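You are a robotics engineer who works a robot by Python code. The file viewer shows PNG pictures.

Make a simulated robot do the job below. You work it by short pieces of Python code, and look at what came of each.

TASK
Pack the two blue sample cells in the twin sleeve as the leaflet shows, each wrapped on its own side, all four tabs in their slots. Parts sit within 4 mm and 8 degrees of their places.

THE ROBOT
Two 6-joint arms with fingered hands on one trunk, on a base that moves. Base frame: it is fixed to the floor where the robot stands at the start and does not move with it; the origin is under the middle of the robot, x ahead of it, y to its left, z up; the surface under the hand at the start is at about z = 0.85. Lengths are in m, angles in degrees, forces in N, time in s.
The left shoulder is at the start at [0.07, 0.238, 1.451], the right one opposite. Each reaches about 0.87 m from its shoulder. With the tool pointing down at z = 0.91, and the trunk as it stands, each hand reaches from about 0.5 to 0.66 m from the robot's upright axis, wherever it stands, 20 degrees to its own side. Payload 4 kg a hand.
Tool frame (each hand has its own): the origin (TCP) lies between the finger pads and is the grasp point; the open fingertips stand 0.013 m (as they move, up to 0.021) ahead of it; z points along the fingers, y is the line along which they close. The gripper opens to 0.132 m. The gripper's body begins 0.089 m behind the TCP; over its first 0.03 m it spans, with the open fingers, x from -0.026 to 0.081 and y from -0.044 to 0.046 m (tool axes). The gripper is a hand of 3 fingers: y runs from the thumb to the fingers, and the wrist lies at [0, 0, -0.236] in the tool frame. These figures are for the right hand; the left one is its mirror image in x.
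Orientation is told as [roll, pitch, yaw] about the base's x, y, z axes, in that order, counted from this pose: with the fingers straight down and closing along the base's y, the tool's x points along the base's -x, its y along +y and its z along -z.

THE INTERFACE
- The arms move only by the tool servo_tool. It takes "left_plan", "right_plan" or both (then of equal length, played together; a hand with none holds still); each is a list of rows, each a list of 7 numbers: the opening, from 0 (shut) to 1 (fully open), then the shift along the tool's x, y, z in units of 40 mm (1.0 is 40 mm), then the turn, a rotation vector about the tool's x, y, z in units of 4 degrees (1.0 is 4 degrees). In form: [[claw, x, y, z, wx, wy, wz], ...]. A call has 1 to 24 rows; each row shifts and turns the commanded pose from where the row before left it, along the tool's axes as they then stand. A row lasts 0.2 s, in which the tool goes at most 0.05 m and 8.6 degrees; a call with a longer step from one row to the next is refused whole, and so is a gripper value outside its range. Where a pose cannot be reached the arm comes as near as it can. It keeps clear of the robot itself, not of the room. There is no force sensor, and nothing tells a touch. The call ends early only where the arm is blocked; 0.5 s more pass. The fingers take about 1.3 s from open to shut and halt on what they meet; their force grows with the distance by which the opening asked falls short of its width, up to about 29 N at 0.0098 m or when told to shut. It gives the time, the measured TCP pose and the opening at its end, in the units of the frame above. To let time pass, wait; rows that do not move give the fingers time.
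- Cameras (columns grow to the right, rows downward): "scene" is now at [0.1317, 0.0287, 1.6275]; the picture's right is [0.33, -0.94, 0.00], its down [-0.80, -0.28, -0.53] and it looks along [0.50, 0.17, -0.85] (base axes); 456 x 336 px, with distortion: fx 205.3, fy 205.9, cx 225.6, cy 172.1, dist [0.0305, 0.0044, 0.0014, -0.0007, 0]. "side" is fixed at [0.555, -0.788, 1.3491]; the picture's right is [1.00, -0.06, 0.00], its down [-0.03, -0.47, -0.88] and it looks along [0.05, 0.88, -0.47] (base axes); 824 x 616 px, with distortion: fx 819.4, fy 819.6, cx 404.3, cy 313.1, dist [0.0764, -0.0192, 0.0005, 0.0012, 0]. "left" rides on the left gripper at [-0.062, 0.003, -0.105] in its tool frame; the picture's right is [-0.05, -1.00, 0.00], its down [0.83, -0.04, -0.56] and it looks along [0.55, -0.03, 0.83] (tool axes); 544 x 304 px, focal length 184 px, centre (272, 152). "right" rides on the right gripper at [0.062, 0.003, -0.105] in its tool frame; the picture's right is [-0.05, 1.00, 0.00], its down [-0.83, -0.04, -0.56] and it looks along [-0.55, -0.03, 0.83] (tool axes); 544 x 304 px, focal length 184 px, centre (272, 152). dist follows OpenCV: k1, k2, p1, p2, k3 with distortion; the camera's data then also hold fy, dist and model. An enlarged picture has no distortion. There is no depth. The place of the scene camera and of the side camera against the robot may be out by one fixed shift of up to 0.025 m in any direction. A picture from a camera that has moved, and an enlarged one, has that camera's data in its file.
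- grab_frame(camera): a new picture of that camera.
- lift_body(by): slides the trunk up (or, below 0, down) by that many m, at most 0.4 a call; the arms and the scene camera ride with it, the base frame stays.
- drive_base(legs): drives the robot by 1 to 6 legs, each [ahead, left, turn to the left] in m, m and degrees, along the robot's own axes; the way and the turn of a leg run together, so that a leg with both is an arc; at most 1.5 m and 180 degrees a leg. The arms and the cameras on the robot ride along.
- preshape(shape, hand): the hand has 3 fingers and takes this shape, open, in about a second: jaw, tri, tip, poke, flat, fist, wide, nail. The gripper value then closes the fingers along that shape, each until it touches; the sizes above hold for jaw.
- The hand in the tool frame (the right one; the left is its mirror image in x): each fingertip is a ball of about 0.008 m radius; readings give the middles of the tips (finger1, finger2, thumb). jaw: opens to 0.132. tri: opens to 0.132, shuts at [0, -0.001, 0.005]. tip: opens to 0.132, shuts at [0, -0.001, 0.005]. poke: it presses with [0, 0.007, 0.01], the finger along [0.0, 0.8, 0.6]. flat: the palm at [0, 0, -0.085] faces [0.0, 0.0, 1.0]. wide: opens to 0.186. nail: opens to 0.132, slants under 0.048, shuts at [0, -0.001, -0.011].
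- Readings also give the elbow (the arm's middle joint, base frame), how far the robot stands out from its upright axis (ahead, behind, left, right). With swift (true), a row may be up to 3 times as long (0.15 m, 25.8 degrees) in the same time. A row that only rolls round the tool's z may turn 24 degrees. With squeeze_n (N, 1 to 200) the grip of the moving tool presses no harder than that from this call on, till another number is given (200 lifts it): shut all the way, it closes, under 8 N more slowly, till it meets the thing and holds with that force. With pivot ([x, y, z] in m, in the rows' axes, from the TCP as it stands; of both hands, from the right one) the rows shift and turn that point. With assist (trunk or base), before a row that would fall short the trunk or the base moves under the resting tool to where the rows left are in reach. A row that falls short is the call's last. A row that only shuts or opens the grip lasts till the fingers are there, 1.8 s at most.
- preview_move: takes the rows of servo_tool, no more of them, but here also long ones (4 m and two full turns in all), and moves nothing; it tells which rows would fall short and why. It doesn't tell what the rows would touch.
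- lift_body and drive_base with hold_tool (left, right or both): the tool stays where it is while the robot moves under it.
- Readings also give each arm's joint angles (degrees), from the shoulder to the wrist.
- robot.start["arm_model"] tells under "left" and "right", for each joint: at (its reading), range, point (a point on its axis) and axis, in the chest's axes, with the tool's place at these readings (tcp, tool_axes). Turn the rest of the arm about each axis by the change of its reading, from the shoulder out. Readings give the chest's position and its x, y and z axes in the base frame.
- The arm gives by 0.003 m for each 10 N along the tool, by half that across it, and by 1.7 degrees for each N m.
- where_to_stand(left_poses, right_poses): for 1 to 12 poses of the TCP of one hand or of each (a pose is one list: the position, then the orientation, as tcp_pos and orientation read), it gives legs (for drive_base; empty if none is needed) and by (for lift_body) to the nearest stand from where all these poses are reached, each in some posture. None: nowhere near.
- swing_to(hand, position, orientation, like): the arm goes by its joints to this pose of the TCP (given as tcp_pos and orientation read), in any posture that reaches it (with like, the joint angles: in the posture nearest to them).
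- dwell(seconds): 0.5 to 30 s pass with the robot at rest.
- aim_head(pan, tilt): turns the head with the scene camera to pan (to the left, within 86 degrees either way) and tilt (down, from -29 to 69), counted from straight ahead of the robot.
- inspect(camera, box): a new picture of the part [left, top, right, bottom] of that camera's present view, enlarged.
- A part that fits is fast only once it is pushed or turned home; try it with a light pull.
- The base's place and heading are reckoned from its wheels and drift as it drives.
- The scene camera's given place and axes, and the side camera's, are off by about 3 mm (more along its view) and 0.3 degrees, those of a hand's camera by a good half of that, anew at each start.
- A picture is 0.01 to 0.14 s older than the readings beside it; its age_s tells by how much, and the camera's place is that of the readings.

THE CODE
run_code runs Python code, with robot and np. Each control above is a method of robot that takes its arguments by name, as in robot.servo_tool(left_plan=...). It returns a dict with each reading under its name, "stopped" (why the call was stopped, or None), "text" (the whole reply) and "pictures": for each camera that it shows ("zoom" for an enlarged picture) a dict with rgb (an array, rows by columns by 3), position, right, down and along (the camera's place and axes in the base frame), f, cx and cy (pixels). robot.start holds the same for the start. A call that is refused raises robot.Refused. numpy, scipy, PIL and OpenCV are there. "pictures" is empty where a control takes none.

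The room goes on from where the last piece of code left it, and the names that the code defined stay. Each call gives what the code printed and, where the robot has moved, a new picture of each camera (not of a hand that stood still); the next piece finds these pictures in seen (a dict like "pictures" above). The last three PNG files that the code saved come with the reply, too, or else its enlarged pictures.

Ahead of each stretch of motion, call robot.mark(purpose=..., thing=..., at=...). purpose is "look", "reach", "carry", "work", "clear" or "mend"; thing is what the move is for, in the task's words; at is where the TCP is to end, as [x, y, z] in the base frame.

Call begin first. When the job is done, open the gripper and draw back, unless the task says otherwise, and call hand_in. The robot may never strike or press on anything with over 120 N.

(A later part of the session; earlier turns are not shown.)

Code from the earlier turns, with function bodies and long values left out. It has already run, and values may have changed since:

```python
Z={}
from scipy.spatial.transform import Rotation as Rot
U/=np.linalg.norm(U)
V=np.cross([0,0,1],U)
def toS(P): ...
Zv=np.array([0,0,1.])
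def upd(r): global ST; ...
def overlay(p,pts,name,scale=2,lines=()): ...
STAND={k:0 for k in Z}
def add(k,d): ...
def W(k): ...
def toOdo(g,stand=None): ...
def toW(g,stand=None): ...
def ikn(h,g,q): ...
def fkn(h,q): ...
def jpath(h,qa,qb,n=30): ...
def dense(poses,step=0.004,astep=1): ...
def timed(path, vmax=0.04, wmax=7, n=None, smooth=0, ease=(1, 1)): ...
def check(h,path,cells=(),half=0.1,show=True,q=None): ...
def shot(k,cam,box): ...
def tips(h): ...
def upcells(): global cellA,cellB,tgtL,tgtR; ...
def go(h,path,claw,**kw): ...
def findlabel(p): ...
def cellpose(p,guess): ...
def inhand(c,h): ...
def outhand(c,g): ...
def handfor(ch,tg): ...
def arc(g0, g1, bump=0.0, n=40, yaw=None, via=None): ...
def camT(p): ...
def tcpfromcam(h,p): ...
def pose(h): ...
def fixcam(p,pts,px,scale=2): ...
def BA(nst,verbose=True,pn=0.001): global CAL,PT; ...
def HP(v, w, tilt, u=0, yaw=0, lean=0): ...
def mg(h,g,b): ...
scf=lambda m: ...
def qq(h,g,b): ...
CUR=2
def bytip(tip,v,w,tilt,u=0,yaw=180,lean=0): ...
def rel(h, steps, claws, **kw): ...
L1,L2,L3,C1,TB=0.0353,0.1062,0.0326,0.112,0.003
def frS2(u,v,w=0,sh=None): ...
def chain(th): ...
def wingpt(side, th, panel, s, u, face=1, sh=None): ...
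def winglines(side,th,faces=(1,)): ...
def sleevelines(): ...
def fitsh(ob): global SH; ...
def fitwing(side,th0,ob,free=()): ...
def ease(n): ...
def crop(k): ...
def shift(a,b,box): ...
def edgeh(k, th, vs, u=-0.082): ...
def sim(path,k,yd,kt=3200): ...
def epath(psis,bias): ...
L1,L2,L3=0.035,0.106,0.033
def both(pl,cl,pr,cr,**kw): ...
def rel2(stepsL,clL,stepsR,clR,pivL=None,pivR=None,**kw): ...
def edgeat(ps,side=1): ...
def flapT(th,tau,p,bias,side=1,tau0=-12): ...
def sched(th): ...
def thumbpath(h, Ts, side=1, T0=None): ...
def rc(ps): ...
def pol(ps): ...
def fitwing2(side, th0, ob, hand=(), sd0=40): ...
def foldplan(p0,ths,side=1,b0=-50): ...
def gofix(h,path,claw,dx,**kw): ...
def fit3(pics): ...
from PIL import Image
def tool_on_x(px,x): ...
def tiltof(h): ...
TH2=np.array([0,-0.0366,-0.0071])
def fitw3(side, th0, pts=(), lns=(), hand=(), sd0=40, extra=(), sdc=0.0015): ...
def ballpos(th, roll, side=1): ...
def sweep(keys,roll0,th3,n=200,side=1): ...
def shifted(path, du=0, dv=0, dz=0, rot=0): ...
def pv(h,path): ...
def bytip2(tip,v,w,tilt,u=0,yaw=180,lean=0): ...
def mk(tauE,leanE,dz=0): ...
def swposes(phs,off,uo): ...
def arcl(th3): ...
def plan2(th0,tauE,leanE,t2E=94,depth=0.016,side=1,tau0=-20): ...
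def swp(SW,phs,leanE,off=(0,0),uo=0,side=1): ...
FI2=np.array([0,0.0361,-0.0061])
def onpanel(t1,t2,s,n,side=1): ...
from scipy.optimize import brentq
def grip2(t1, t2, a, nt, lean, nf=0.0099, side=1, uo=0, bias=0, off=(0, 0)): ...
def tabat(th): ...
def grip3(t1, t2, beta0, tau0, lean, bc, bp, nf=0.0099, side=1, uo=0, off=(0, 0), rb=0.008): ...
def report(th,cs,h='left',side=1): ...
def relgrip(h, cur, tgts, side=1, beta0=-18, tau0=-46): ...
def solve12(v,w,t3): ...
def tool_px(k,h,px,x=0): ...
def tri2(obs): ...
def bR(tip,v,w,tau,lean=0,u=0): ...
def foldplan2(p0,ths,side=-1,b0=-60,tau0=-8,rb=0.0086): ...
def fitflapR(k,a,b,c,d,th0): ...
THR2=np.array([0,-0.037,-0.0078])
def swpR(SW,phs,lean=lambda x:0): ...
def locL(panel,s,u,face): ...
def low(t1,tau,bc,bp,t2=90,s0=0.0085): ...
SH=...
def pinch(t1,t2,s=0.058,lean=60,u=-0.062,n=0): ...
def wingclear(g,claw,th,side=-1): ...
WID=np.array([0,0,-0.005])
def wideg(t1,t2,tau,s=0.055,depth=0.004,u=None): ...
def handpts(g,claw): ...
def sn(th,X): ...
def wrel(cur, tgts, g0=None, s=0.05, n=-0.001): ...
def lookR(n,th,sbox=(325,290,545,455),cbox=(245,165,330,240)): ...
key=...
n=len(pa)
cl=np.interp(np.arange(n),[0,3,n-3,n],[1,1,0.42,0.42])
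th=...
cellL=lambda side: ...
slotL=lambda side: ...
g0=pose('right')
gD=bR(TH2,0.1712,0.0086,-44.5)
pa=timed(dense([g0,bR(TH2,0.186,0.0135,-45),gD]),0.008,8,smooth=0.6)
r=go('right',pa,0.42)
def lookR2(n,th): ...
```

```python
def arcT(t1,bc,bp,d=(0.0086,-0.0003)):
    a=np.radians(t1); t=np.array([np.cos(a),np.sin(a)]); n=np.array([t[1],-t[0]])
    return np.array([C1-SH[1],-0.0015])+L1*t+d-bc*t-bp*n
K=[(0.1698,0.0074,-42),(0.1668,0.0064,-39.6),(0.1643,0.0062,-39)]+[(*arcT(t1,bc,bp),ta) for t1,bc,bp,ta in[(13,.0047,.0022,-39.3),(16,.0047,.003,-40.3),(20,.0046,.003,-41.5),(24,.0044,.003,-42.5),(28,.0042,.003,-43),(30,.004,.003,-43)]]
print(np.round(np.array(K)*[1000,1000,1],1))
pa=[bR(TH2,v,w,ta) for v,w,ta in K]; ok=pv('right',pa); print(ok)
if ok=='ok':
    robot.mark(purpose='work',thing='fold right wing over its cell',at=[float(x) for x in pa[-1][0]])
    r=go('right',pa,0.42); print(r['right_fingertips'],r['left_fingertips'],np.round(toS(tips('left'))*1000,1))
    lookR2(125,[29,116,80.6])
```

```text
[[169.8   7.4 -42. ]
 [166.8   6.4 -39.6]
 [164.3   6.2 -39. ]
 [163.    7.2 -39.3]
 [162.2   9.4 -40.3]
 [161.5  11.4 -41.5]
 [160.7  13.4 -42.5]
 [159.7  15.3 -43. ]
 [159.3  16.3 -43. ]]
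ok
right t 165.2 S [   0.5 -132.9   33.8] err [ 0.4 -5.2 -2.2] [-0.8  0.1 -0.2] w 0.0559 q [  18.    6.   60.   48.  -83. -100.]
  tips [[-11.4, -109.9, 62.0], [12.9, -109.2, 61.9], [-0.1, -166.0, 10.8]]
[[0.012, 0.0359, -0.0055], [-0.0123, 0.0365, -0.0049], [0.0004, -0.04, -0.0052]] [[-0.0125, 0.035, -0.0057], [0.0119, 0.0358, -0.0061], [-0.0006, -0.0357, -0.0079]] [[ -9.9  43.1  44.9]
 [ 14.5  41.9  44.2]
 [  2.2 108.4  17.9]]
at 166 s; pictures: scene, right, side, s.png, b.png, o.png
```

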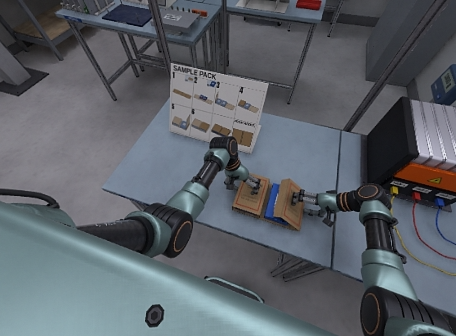

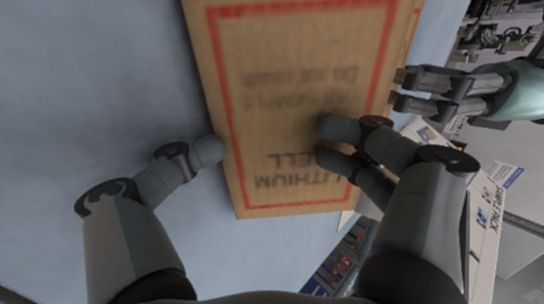

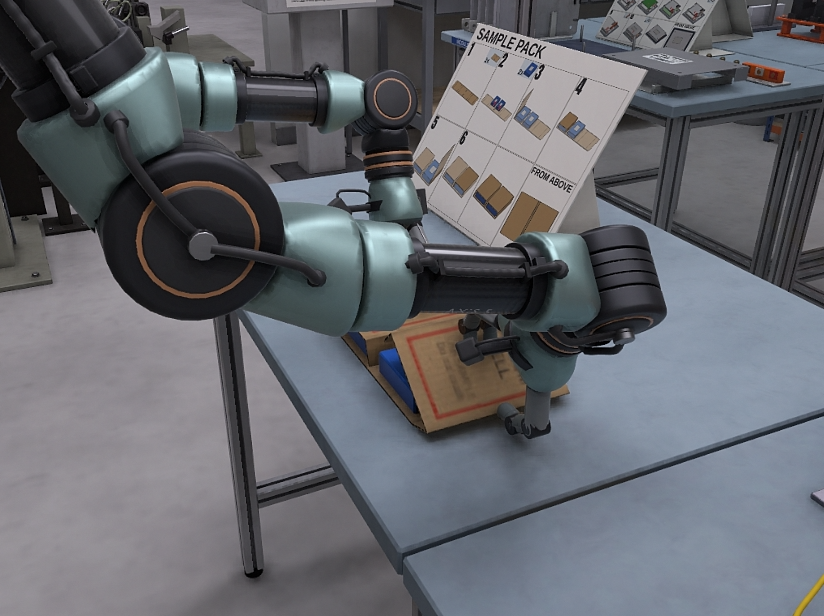

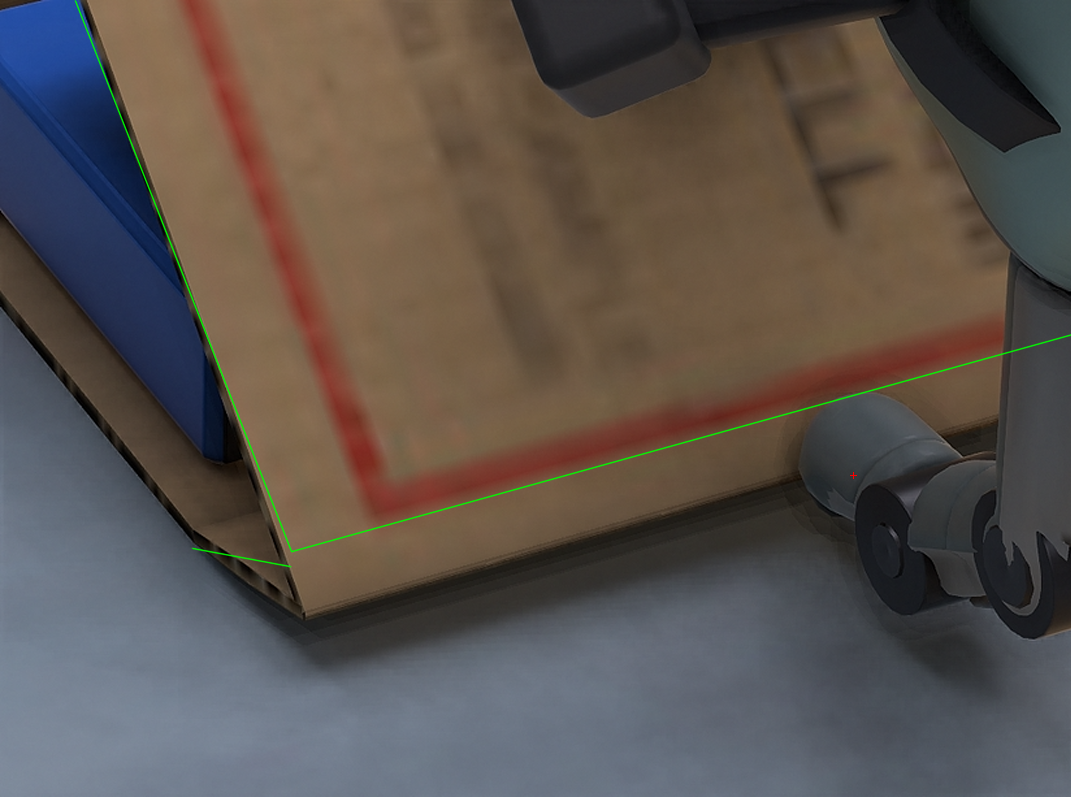

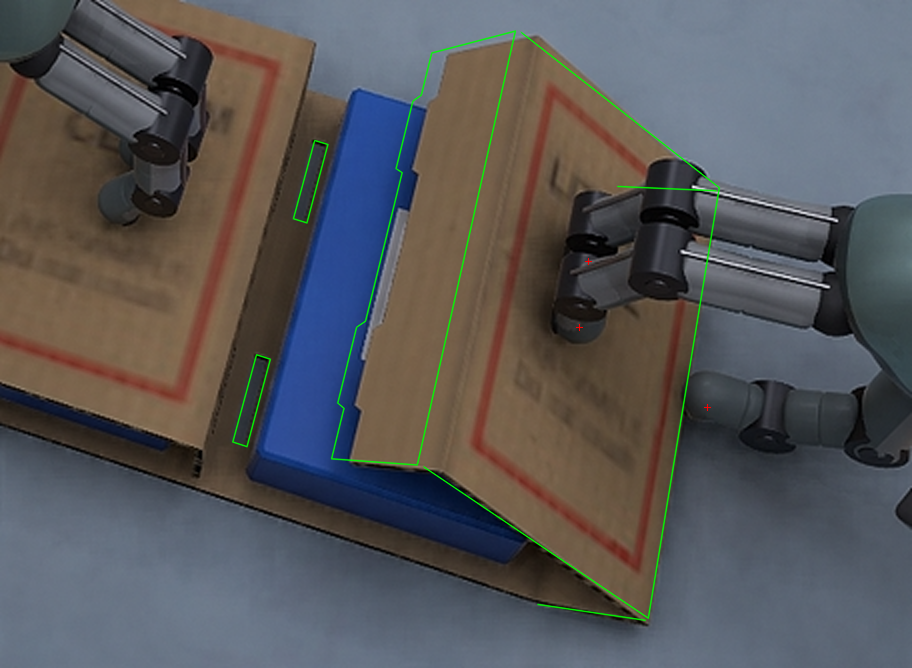

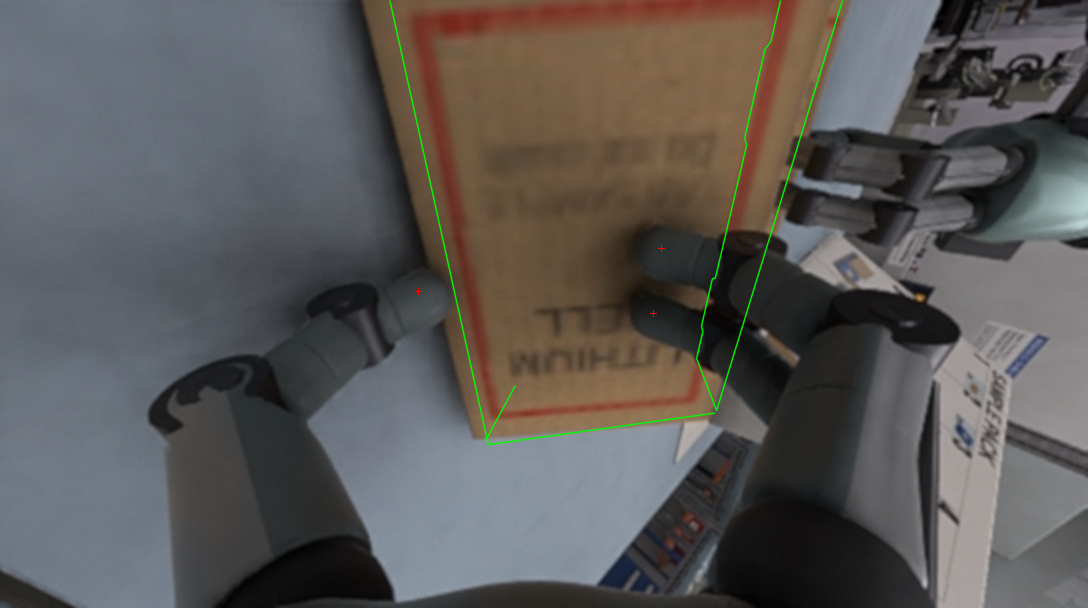

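```python
g=pose('right')
robot.mark(purpose='work',thing='fold right wing over its cell',at=[float(x) for x in g[0]+0.0036*V+0.014*Zv])
r=rel('right',[(0,-0.3,1.5,0),(0,-0.3,3.5,0),(0,0,5.5,0),(0,0.8,8,0),(0,1.8,10.5,0),(0,2.9,12.7,0),(0,3.6,14,0)],0.42)
g1=pose('right'); print(np.round((toS(toW(g1)[0])-toS(toW(g)[0]))*1000,1),np.round(np.degrees(Rot.from_matrix(g1[1]@g[1].T).as_rotvec())@U,2),np.round(toS(tips('left'))*1000,1))
lookR2(126,[28,111,80.6])
```

```text
right t 167.8 w 0.0555 [[0.012, 0.0359, -0.0055], [-0.0114, 0.036, -0.007], [0.0004, -0.0368, -0.0062]] q [ 18.   6.  63.  48. -85. -98.]
  tips [[-11.5, -103.0, 75.5], [11.9, -104.0, 76.5], [-0.1, -157.1, 26.8]]
[ 0.2  7.2 13.6] 0.36 [[ -9.9  43.3  44.8]
 [ 14.5  42.1  44.1]
 [  2.2 108.6  17.7]]
at 168 s; pictures: scene, right, side, s.png, b.png, o.png
```

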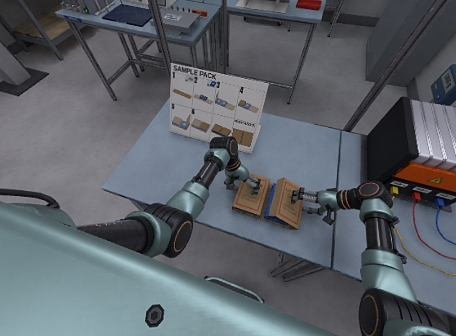

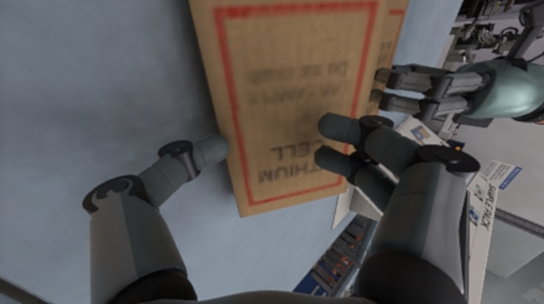

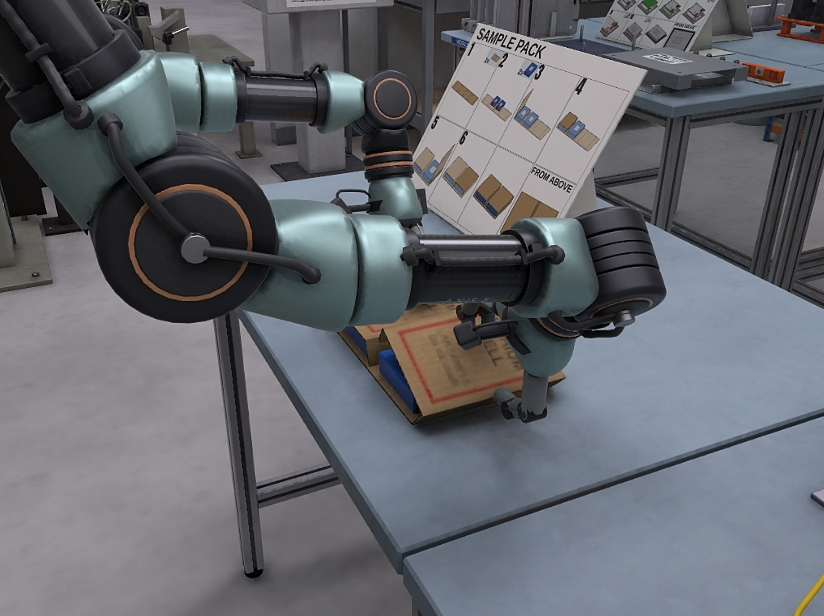

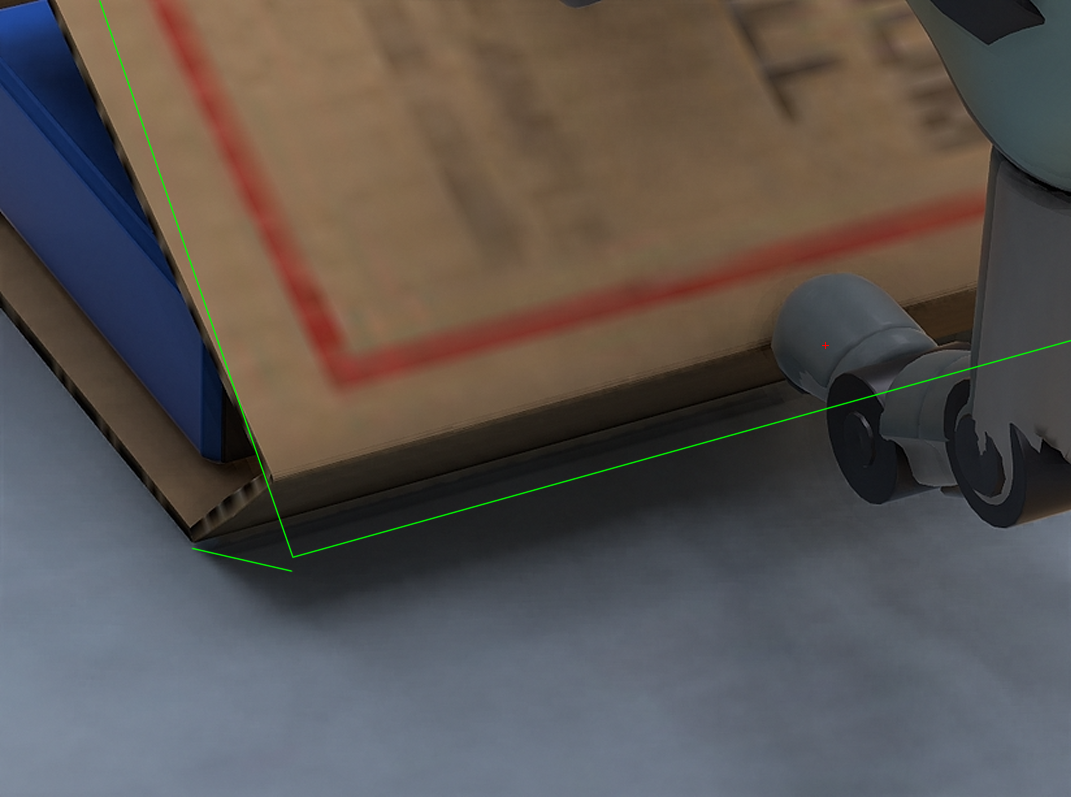

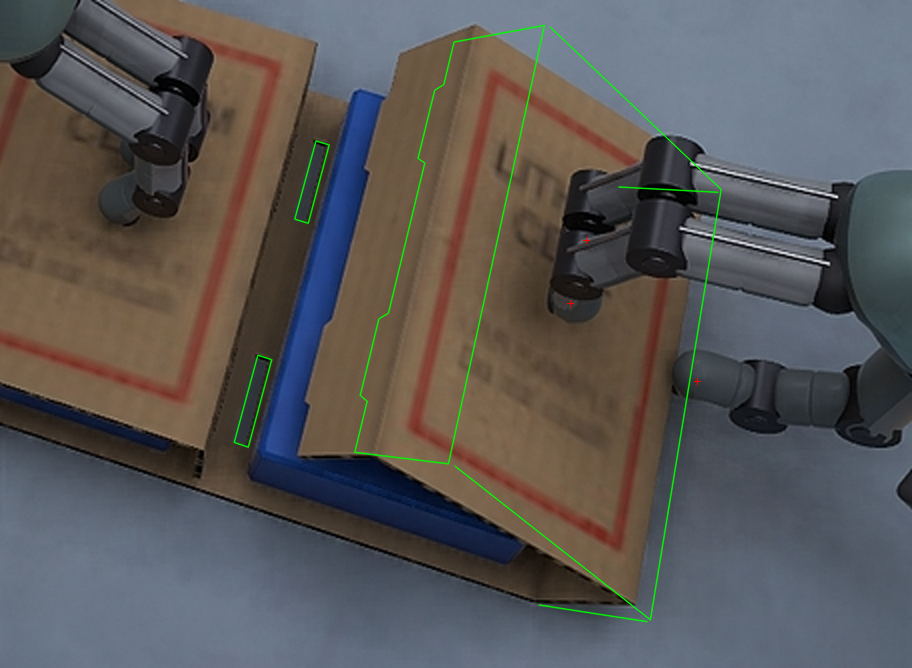

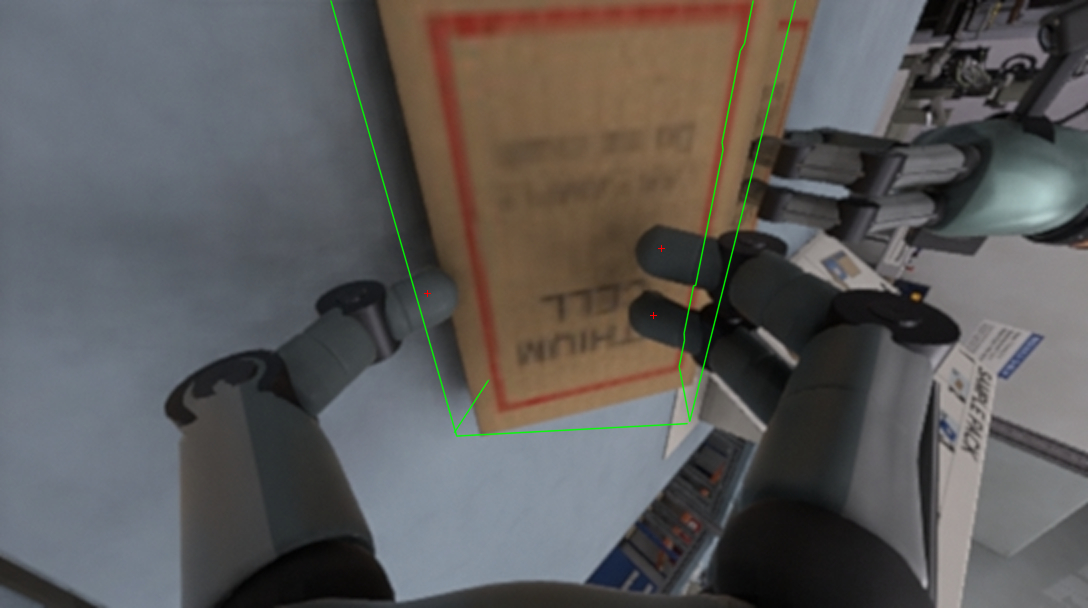

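```python
th,cs=fitw3(-1,np.array([46,104,81]),[('r126',(2,0,0.082,-1),(482,435)),('r126',(2,L2,0.082,-1),(694,385)),
   ('sc126',(3,L3,-0.079,-1),(299,456)),('sc126',(3,L3,0.079,-1),(400,53)),('sc126',(3,0,-0.082,-1),(377,455)),('sc126',(3,0,0.082,-1),(476,26)),('sc126',(2,0,-0.082,-1),(637,603)),
   ('side126',(2,0,-0.082,-1),(272,480))],hand=('r126',),sd0=[20,20,10])
print([sn(th,X) for X in tips('right')])
p_,a_=chain(th); T=toS(tips('right')[2])[1:]*[-1,1]-p_[1]-[-SH[1],0]; print('thumb rel C2',np.round(T*1000,1),np.round(np.degrees(np.arctan2(T[1],T[0])),1))
def cellgap(t):
    p,a=chain(t); tt=np.array([np.cos(a[2]),np.sin(a[2])]); A=p[2]; B=p[3]+0.003*tt; q=np.array([0.0150,0.0255])
    k=np.clip((q-A)@tt,0,0.036); return round((np.linalg.norm(q-A-k*tt)-0.0015-0.002)*1000,1)
for t1 in(50,54,58,62,66,70,74,78,82): print(t1,[(t2,np.round(tabat([t1,t2,th[2]]),1).tolist(),cellgap([t1,t2,th[2]])) for t2 in(th[1].round(),100,97)])
shot('side127','side',[355,300,450,430]); overlay(W('side127'),[],'s.png',1.3,winglines(-1,th,(-1,))+cellL(-1))
```

```text
th [ 45.2 106.8  79.6] sd [0.3 0.4 0.8] rms 0.72 chain [[112.0, -1.5], [136.7, 23.3], [43.1, 73.1], [22.6, 47.3]] tab [20.7 44.9] cam [ 1.8 -1.5 -1.1] [0.8 0.9 0.7]
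  res [ 0.4  0.6 -1.1 -0.2 -0.3 -0.5  0.8 -0.  -0.8  0.7  1.1 -0.2  0.7  1.5  0.1 -0.8]
[array([65.9, 24. ]), array([65.6, 25.4]), array([-4.7,  6.4])]
thumb rel C2 [7.1 3.5] 26.0
50 [(np.float64(107.0), [17.1, 36.7], np.float64(7.9)), (100, [19.4, 50.9], np.float64(22.3)), (97, [20.9, 56.9], np.float64(28.4))]
54 [(np.float64(107.0), [14.7, 30.0], np.float64(1.0)), (100, [15.9, 44.3], np.float64(15.3)), (97, [17.0, 50.4], np.float64(21.5))]
58 [(np.float64(107.0), [12.7, 23.1], np.float64(-2.5)), (100, [13.0, 37.5], np.float64(8.7)), (97, [13.6, 43.6], np.float64(14.7))]
62 [(np.float64(107.0), [11.2, 16.1], np.float64(-3.4)), (100, [10.5, 30.5], np.float64(3.2)), (97, [10.7, 36.7], np.float64(8.5))]
66 [(np.float64(107.0), [10.3, 9.0], np.float64(-3.1)), (100, [8.5, 23.3], np.float64(1.5)), (97, [8.3, 29.5], np.float64(4.3))]
70 [(np.float64(107.0), [9.8, 1.9], np.float64(-3.1)), (100, [7.0, 16.1], np.float64(0.7)), (97, [6.4, 22.2], np.float64(3.1))]
74 [(np.float64(107.0), [9.8, -5.2], np.float64(-3.4)), (100, [6.1, 8.7], np.float64(0.3)), (97, [5.0, 14.8], np.float64(2.4))]
78 [(np.float64(107.0), [10.3, -12.3], np.float64(-1.1)), (100, [5.6, 1.3], np.float64(0.5)), (97, [4.1, 7.3], np.float64(2.2))]
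82 [(np.float64(107.0), [11.3, -19.4], np.float64(5.9)), (100, [5.7, -6.2], np.float64(1.1)), (97, [3.8, -0.3], np.float64(2.4))]
at 168 s; pictures: s.png
```

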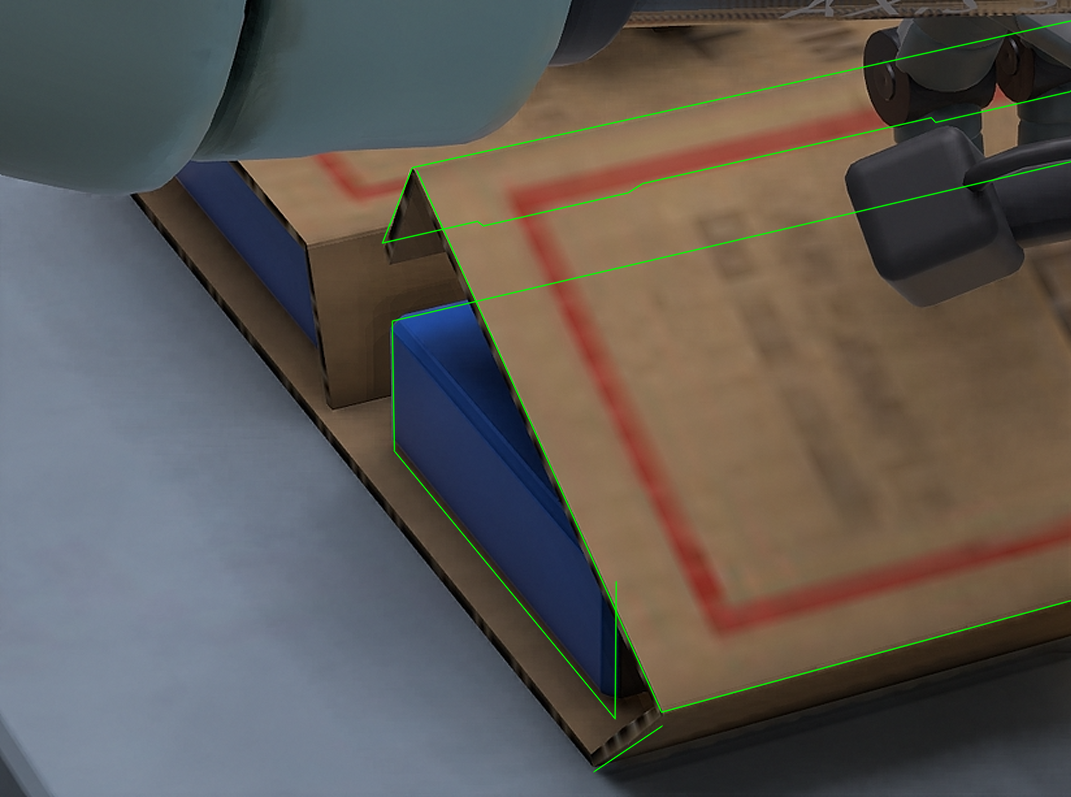

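```python
def cornerT(t1,p,rad=0.0079):
    a=np.radians(t1); return np.array([C1-SH[1],-0.0015])+L1*np.array([np.cos(a),np.sin(a)])+rad*np.array([np.cos(np.radians(p)),np.sin(np.radians(p))])
def trel(T0,tgts,lean0=0):
    # tgts: (T, dtau, lean): shift the thumb by T-T0 and turn about it, from the present pose
    P,R=toW(pose('right')); X=P+R@TH2; tau=-np.degrees(np.arctan2(R[:,2]@V,-R[2,2])); out=[]
    R0=HP(0,0,-tau,0,0,lean0)[1]
    for T,dt,le in tgts:
        R1=HP(0,0,-(tau+dt),0,0,le)[1]@R0.T@R; d=T-T0
        out.append(toOdo((X-d[0]*V+d[1]*Zv-R1@TH2,R1)))
    return out
T0=cornerT(45.2,26)
KA=[(47,26,0,0),(50.5,25.5,0.5,0),(54,24,1.5,0),(57.5,21.5,3,0),(61,17.5,4.5,0),(64.5,12.5,6,0),(67.5,7.5,7.5,0),(69.5,4,8.5,0),(70,3,9,0)]
pa=trel(T0,[(cornerT(t,p,0.0079+0.0006*(26-p)/23),dt,le) for t,p,dt,le in KA]); ok=pv('right',pa); print(ok)
# later reach check
for ta,w,le in[(-24,0.018,0),(-20,0.022,0),(-20,0.022,-5),(-16,0.026,-5),(-16,0.026,-10),(-12,0.030,-12)]:
    print(ta,w,le,pv('right',[bR(TH2,0.1335,w,ta,le)]),np.round(toS(toW(bR(TH2,0.1335,w,ta,le))[0]+toW(bR(TH2,0.1335,w,ta,le))[1]@FI2)*1000,1))
if ok=='ok':
    robot.mark(purpose='work',thing='fold right wing over its cell',at=[float(x) for x in pa[-1][0]])
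    r=go('right',pa,0.42); print(r['right_fingertips'],np.round(toS(tips('left'))*1000,1))
    thp=[71,101,79.6]
    shot('side128','side',[350,320,440,435]); overlay(W('side128'),[],'s.png',1.3,winglines(-1,thp,(-1,)))
    shot('sc128','scene',[255,175,310,235]); overlay(W('sc128'),tips('right'),'b.png',2,winglines(-1,thp,(-1,))+slotL(-1))
    shot('sc129','scene',[254,203,272,219]); overlay(W('sc129'),[],'o.png',2,slotL(-1))
```

```text
ok
-24 0.018 0 ok [  0.  -66.7  46.7]
-20 0.022 0 ok [  0.  -64.8  45.9]
-20 0.022 -5 ok [ -0.1 -64.8  45.9]
-16 0.026 -5 ok [ -0.1 -63.3  45.1]
-16 0.026 -10 ok [ -0.2 -63.3  45.1]
-12 0.03 -12 ok [ -0.2 -62.2  44.2]
right t 170.1 S [   1.7 -113.6   47.8] err [ 1.3 -1.8  0.9] [-0.2  0.2  0. ] w 0.055 q [ 17.   1.  69.  34. -87. -92.]
  tips [[-10.1, -86.6, 72.2], [13.3, -87.4, 73.3], [1.8, -147.2, 34.3]]
[[0.012, 0.0359, -0.0055], [-0.0114, 0.036, -0.007], [-0.0002, -0.0355, -0.0071]] [[ -9.   43.5  43.8]
 [ 15.3  42.2  43. ]
 [  3.1 108.9  16.9]]
at 170 s; pictures: scene, right, side, s.png, b.png, o.png
```

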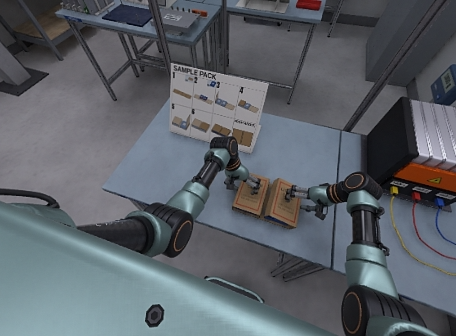

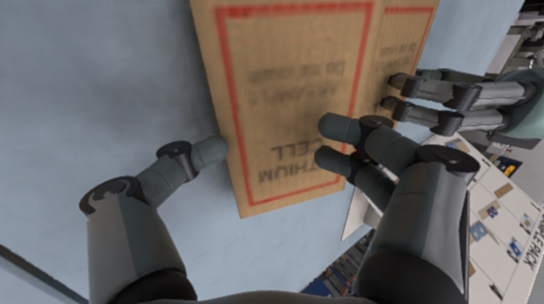

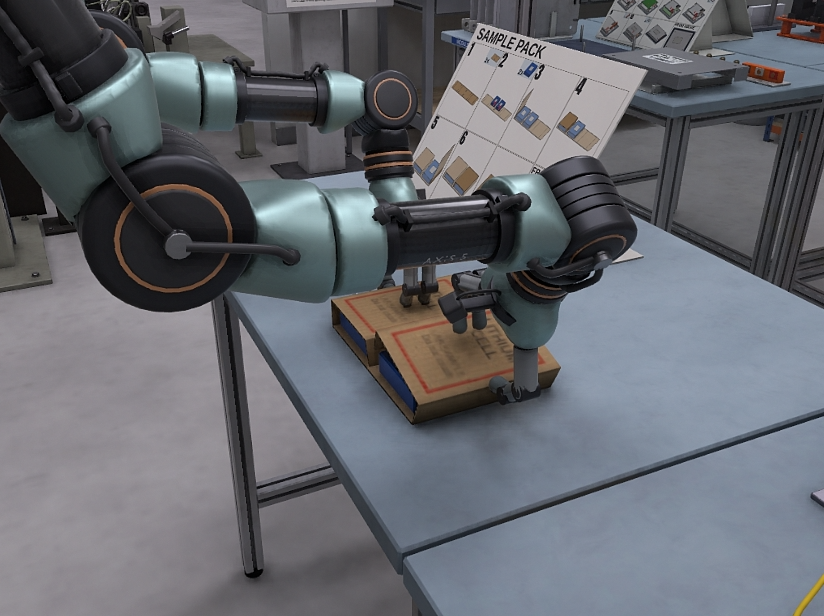

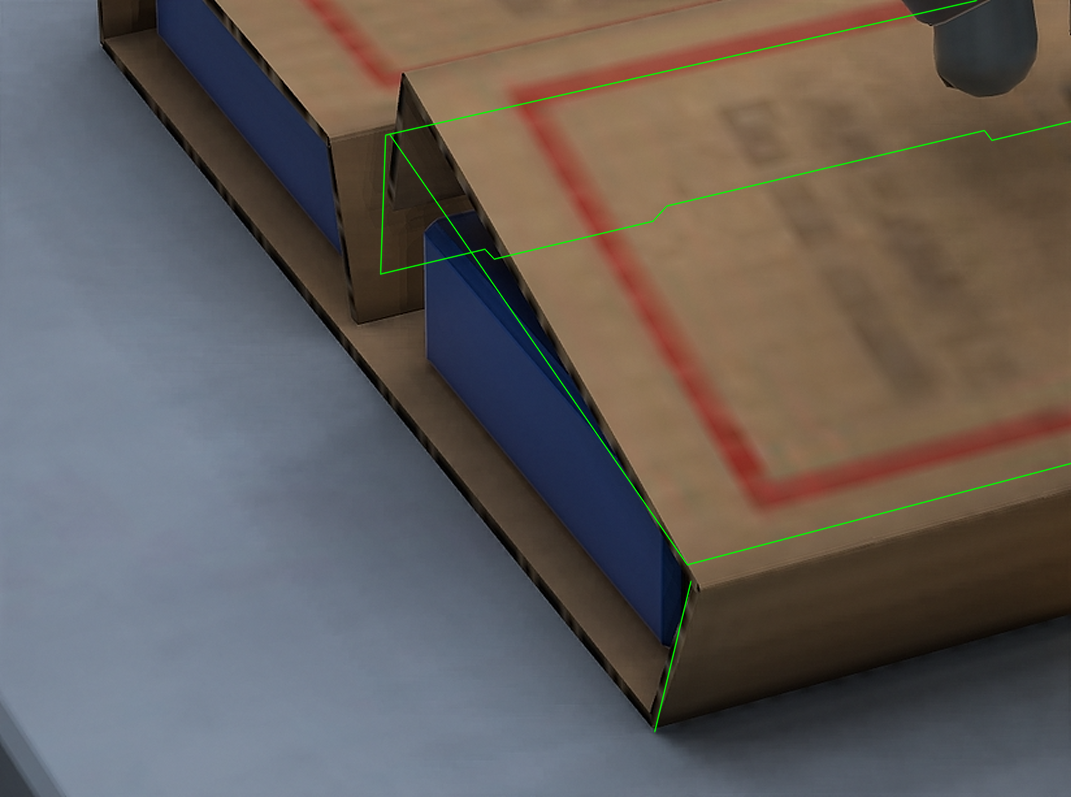

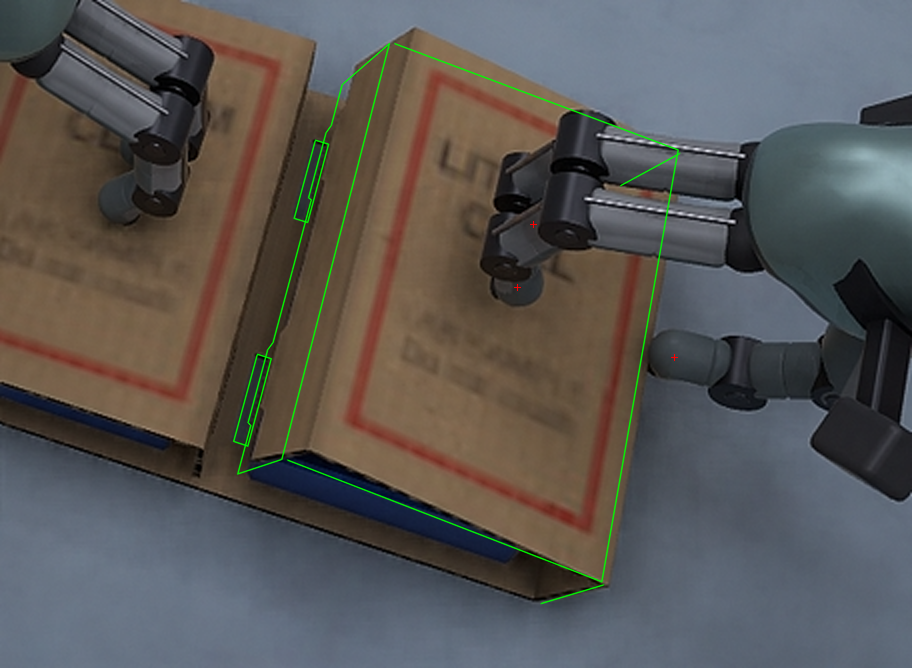

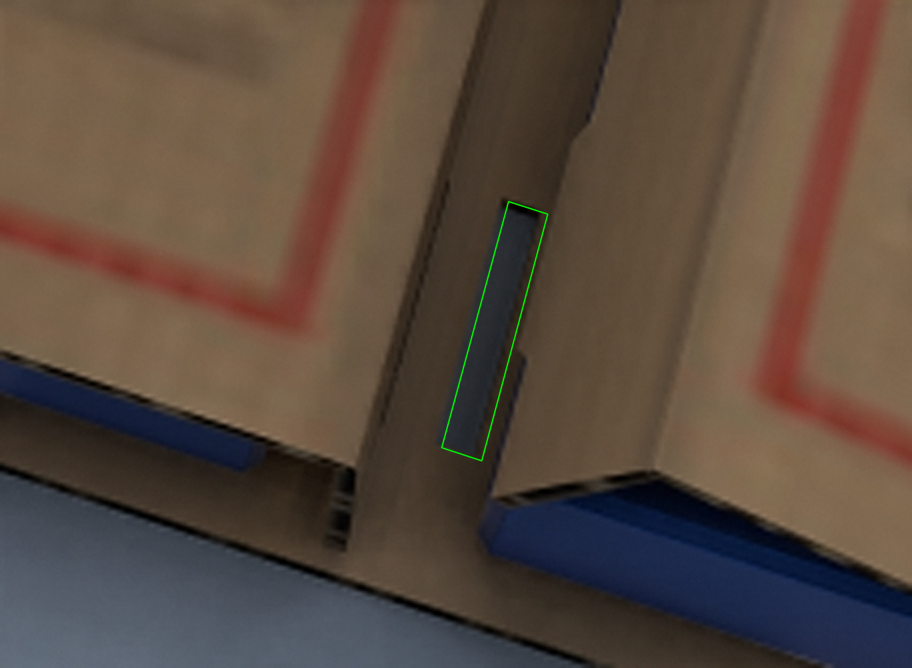

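```python
th,cs=fitw3(-1,np.array([66,97,81]),[('sc128',(3,L3,-0.079,-1),(254,455)),('sc128',(3,L3,0.079,-1),(357,66)),('sc128',(3,0,-0.082,-1),(305,451)),('sc128',(3,0,0.082,-1),(414,29)),('sc128',(2,0,-0.082,-1),(607,586)),
   ('sc129',(3,L3,-0.079,-1),(493,498)),('sc129',(3,0,-0.082,-1),(651,470)),
   ('side128',(2,0,-0.082,-1),(699,588)),('side128',(2,L2,-0.082,-1),(403,73)),('side128',(3,L3,-0.079,-1),(388,203))],sd0=[20,20,10])
print([sn(th,X) for X in tips('right')])
p_,a_=chain(th); T=toS(tips('right')[2])[1:]*[-1,1]-p_[1]-[-SH[1],0]; print('thumb rel C2',np.round(T*1000,1),np.round(np.degrees(np.arctan2(T[1],T[0])),1))
shot('side130','side',[372,320,412,372]); overlay(W('side130'),[],'s.png',1.3,winglines(-1,th,(-1,1))+cellL(-1))
Image.fromarray(Z['side130']['rgb']).resize((int(Z['side130']['rgb'].shape[1]*1.3),int(Z['side130']['rgb'].shape[0]*1.3))).save('b.png')
overlay(W('sc129'),[],'o.png',2,winglines(-1,th,(-1,1))+cellL(-1)+slotL(-1))
```

```text
th [66.1 97.8 81.3] sd [0.2 0.2 0.3] rms 1.56 chain [[112.0, -1.5], [126.2, 30.5], [24.4, 60.0], [10.5, 30.0]] tab [ 9.2 27.3] cam [0. 0. 0.] [1.5 1.5 1.5]
  res [-1.1  3.8  0.   0.3  1.8 -0.4  0.3 -0.   2.2  0.   1.   2.6 -0.1  2.  -1.5 -3.5  0.8  1.  -1.8 -3. ]
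[array([62.4, 25.3]), array([62. , 26.6]), array([-6.3,  5.8])]
thumb rel C2 [7.7 3.8] 26.2
at 170 s; pictures: s.png, b.png, o.png
```

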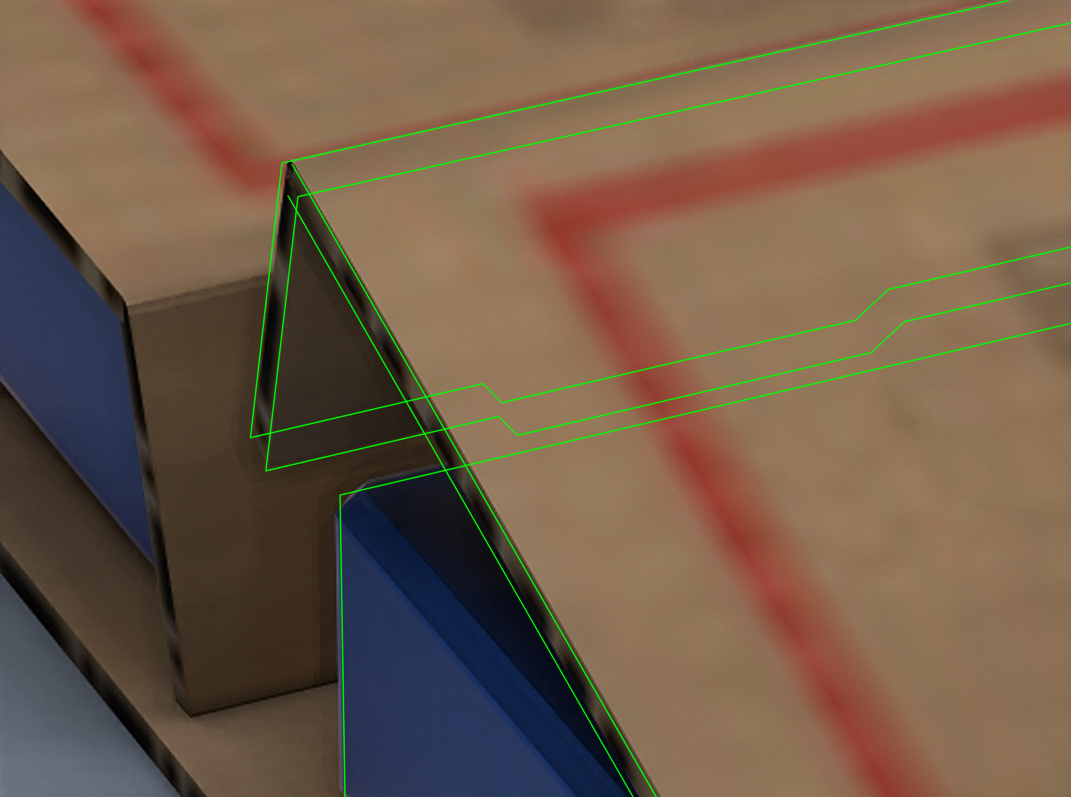

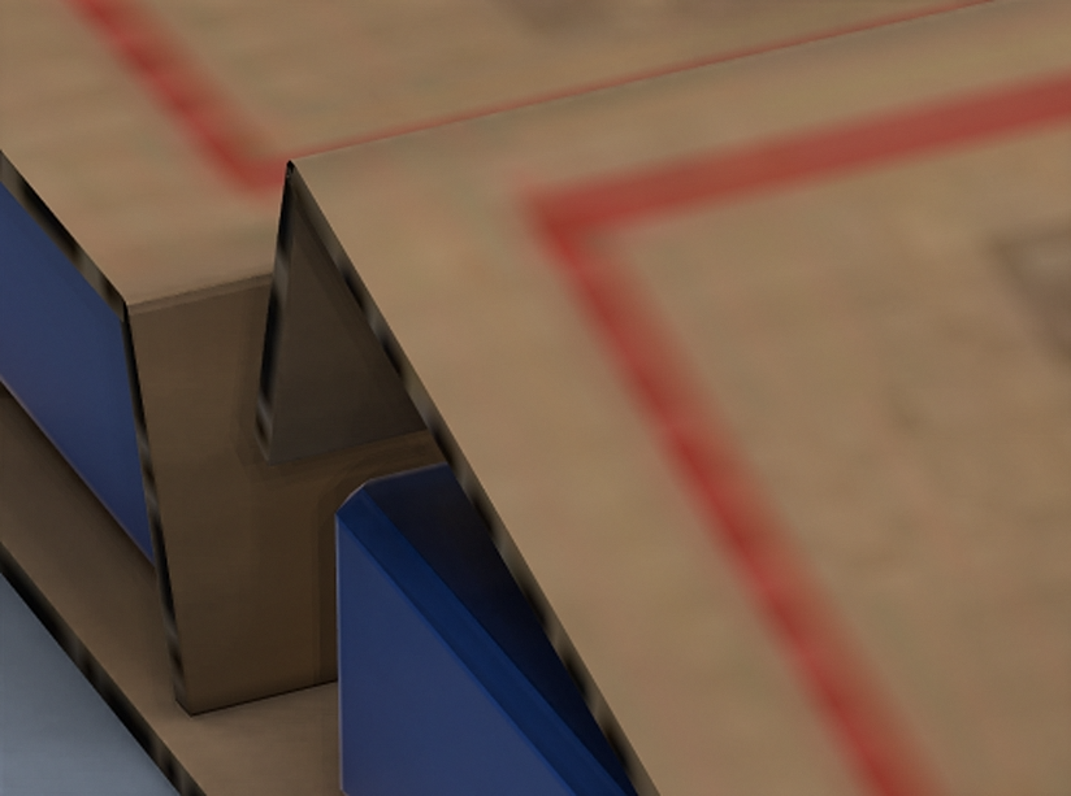

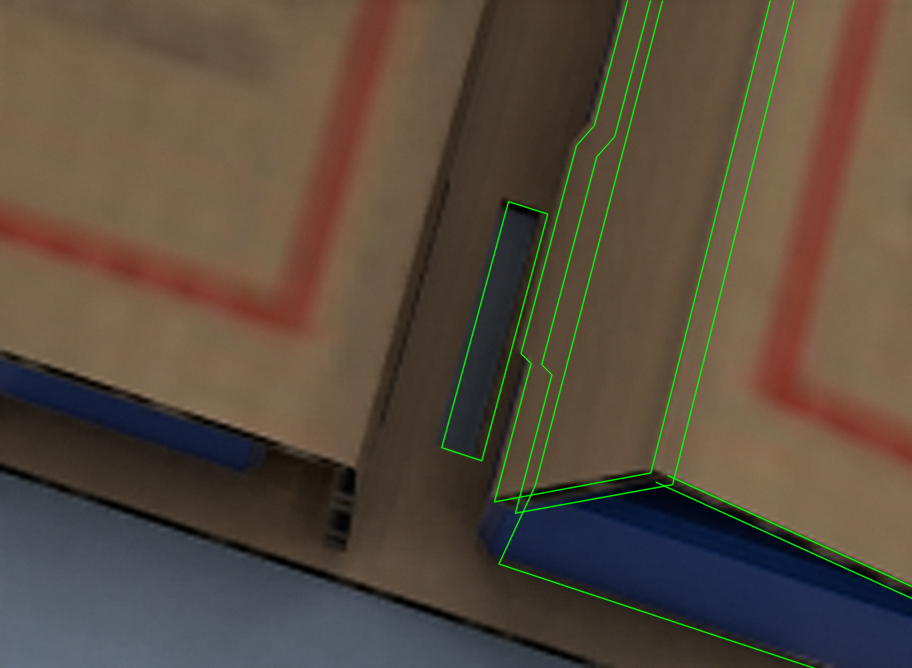

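```python
def guide(t1,t3=81.3,q=np.array([0.0113,0.027])):
    def f(t2):
        p,a=chain([t1,t2,t3]); return (q-p[2])@np.array([-np.sin(a[2]),np.cos(a[2])])-0.0015
    try: t2=brentq(f,85,107)
    except ValueError: return None
    return round(t2,1),np.round(tabat([t1,t2,t3]),1)
for t1 in(66,70,74,77,79,81,83,85): print(t1,guide(t1),guide(t1,83))
def cT(t1,d): return cornerT(t1,0,0)+np.array(d)/1000
T0=cT(66.1,(7.7,3.8))
KB=[(67.3,(7.8,3.3),0.4,0),(70,(8.1,2.0),1.4,0),(73,(8.6,0),2.8,0),(76,(9.0,-2.2),4.3,0),(78.2,(9.2,-4),5.5,0),(79,(9.2,-4.6),6,0)]
pa=trel(T0,[(cT(t,d),dt,le) for t,d,dt,le in KB]); ok=pv('right',pa); print(ok)
def lookR3(n,thp):
    shot('side%d'%n,'side',[345,320,435,435]); overlay(W('side%d'%n),[],'s.png',1.3,winglines(-1,thp,(-1,)) if 0 else [])
    shot('sc%d'%n,'scene',[255,175,310,235]); overlay(W('sc%d'%n),tips('right'),'b.png',2,slotL(-1))
    shot('scz%d'%n,'scene',[254,203,272,219]); overlay(W('scz%d'%n),[],'o.png',2,[])
if ok=='ok':
    robot.mark(purpose='work',thing='fold right wing over its cell',at=[float(x) for x in pa[-1][0]])
    r=go('right',pa,0.42); print(r['right_fingertips'],np.round(toS(tips('left'))*1000,1))
    lookR3(131,None)
```

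```text
66 (98.4, array([ 9.3, 26.3])) (97.1, array([10.2, 28.3]))
70 (97.3, array([ 7.4, 21.2])) (96.1, array([ 8.2, 23.2]))
74 (96.6, array([ 5.9, 15.3])) (95.5, array([ 6.6, 17.1]))
77 (96.5, array([5.1, 9.9])) (95.5, array([ 5.8, 11.6]))
79 (96.6, array([4.9, 5.8])) (95.8, array([5.5, 7.3]))
81 (97.2, array([5. , 1.1])) (96.5, array([5.6, 2.2]))
83 (98.3, array([ 5.6, -4.8])) (97.9, array([ 6.5, -4.2]))
85 (100.7, array([  7.7, -13.2])) (101.7, array([  9.5, -14.9]))
ok
right t 171.8 S [   2.  -108.4   43.1] err [ 0.3 -2.1  5.1] [-0.4 -0.5 -0.3] w 0.0544 q [ 16.  -3.  71.  24. -87. -90.]
  tips [[-9.8, -78.8, 64.3], [13.6, -79.6, 65.7], [2.0, -142.2, 35.7]]
[[0.012, 0.0359, -0.0055], [-0.0114, 0.036, -0.007], [-0.0002, -0.0335, -0.0086]] [[ -9.2  43.2  44. ]
 [ 15.1  42.6  42.8]
 [  2.7 108.5  17. ]]
at 172 s; pictures: scene, right, side, s.png, b.png, o.png
```

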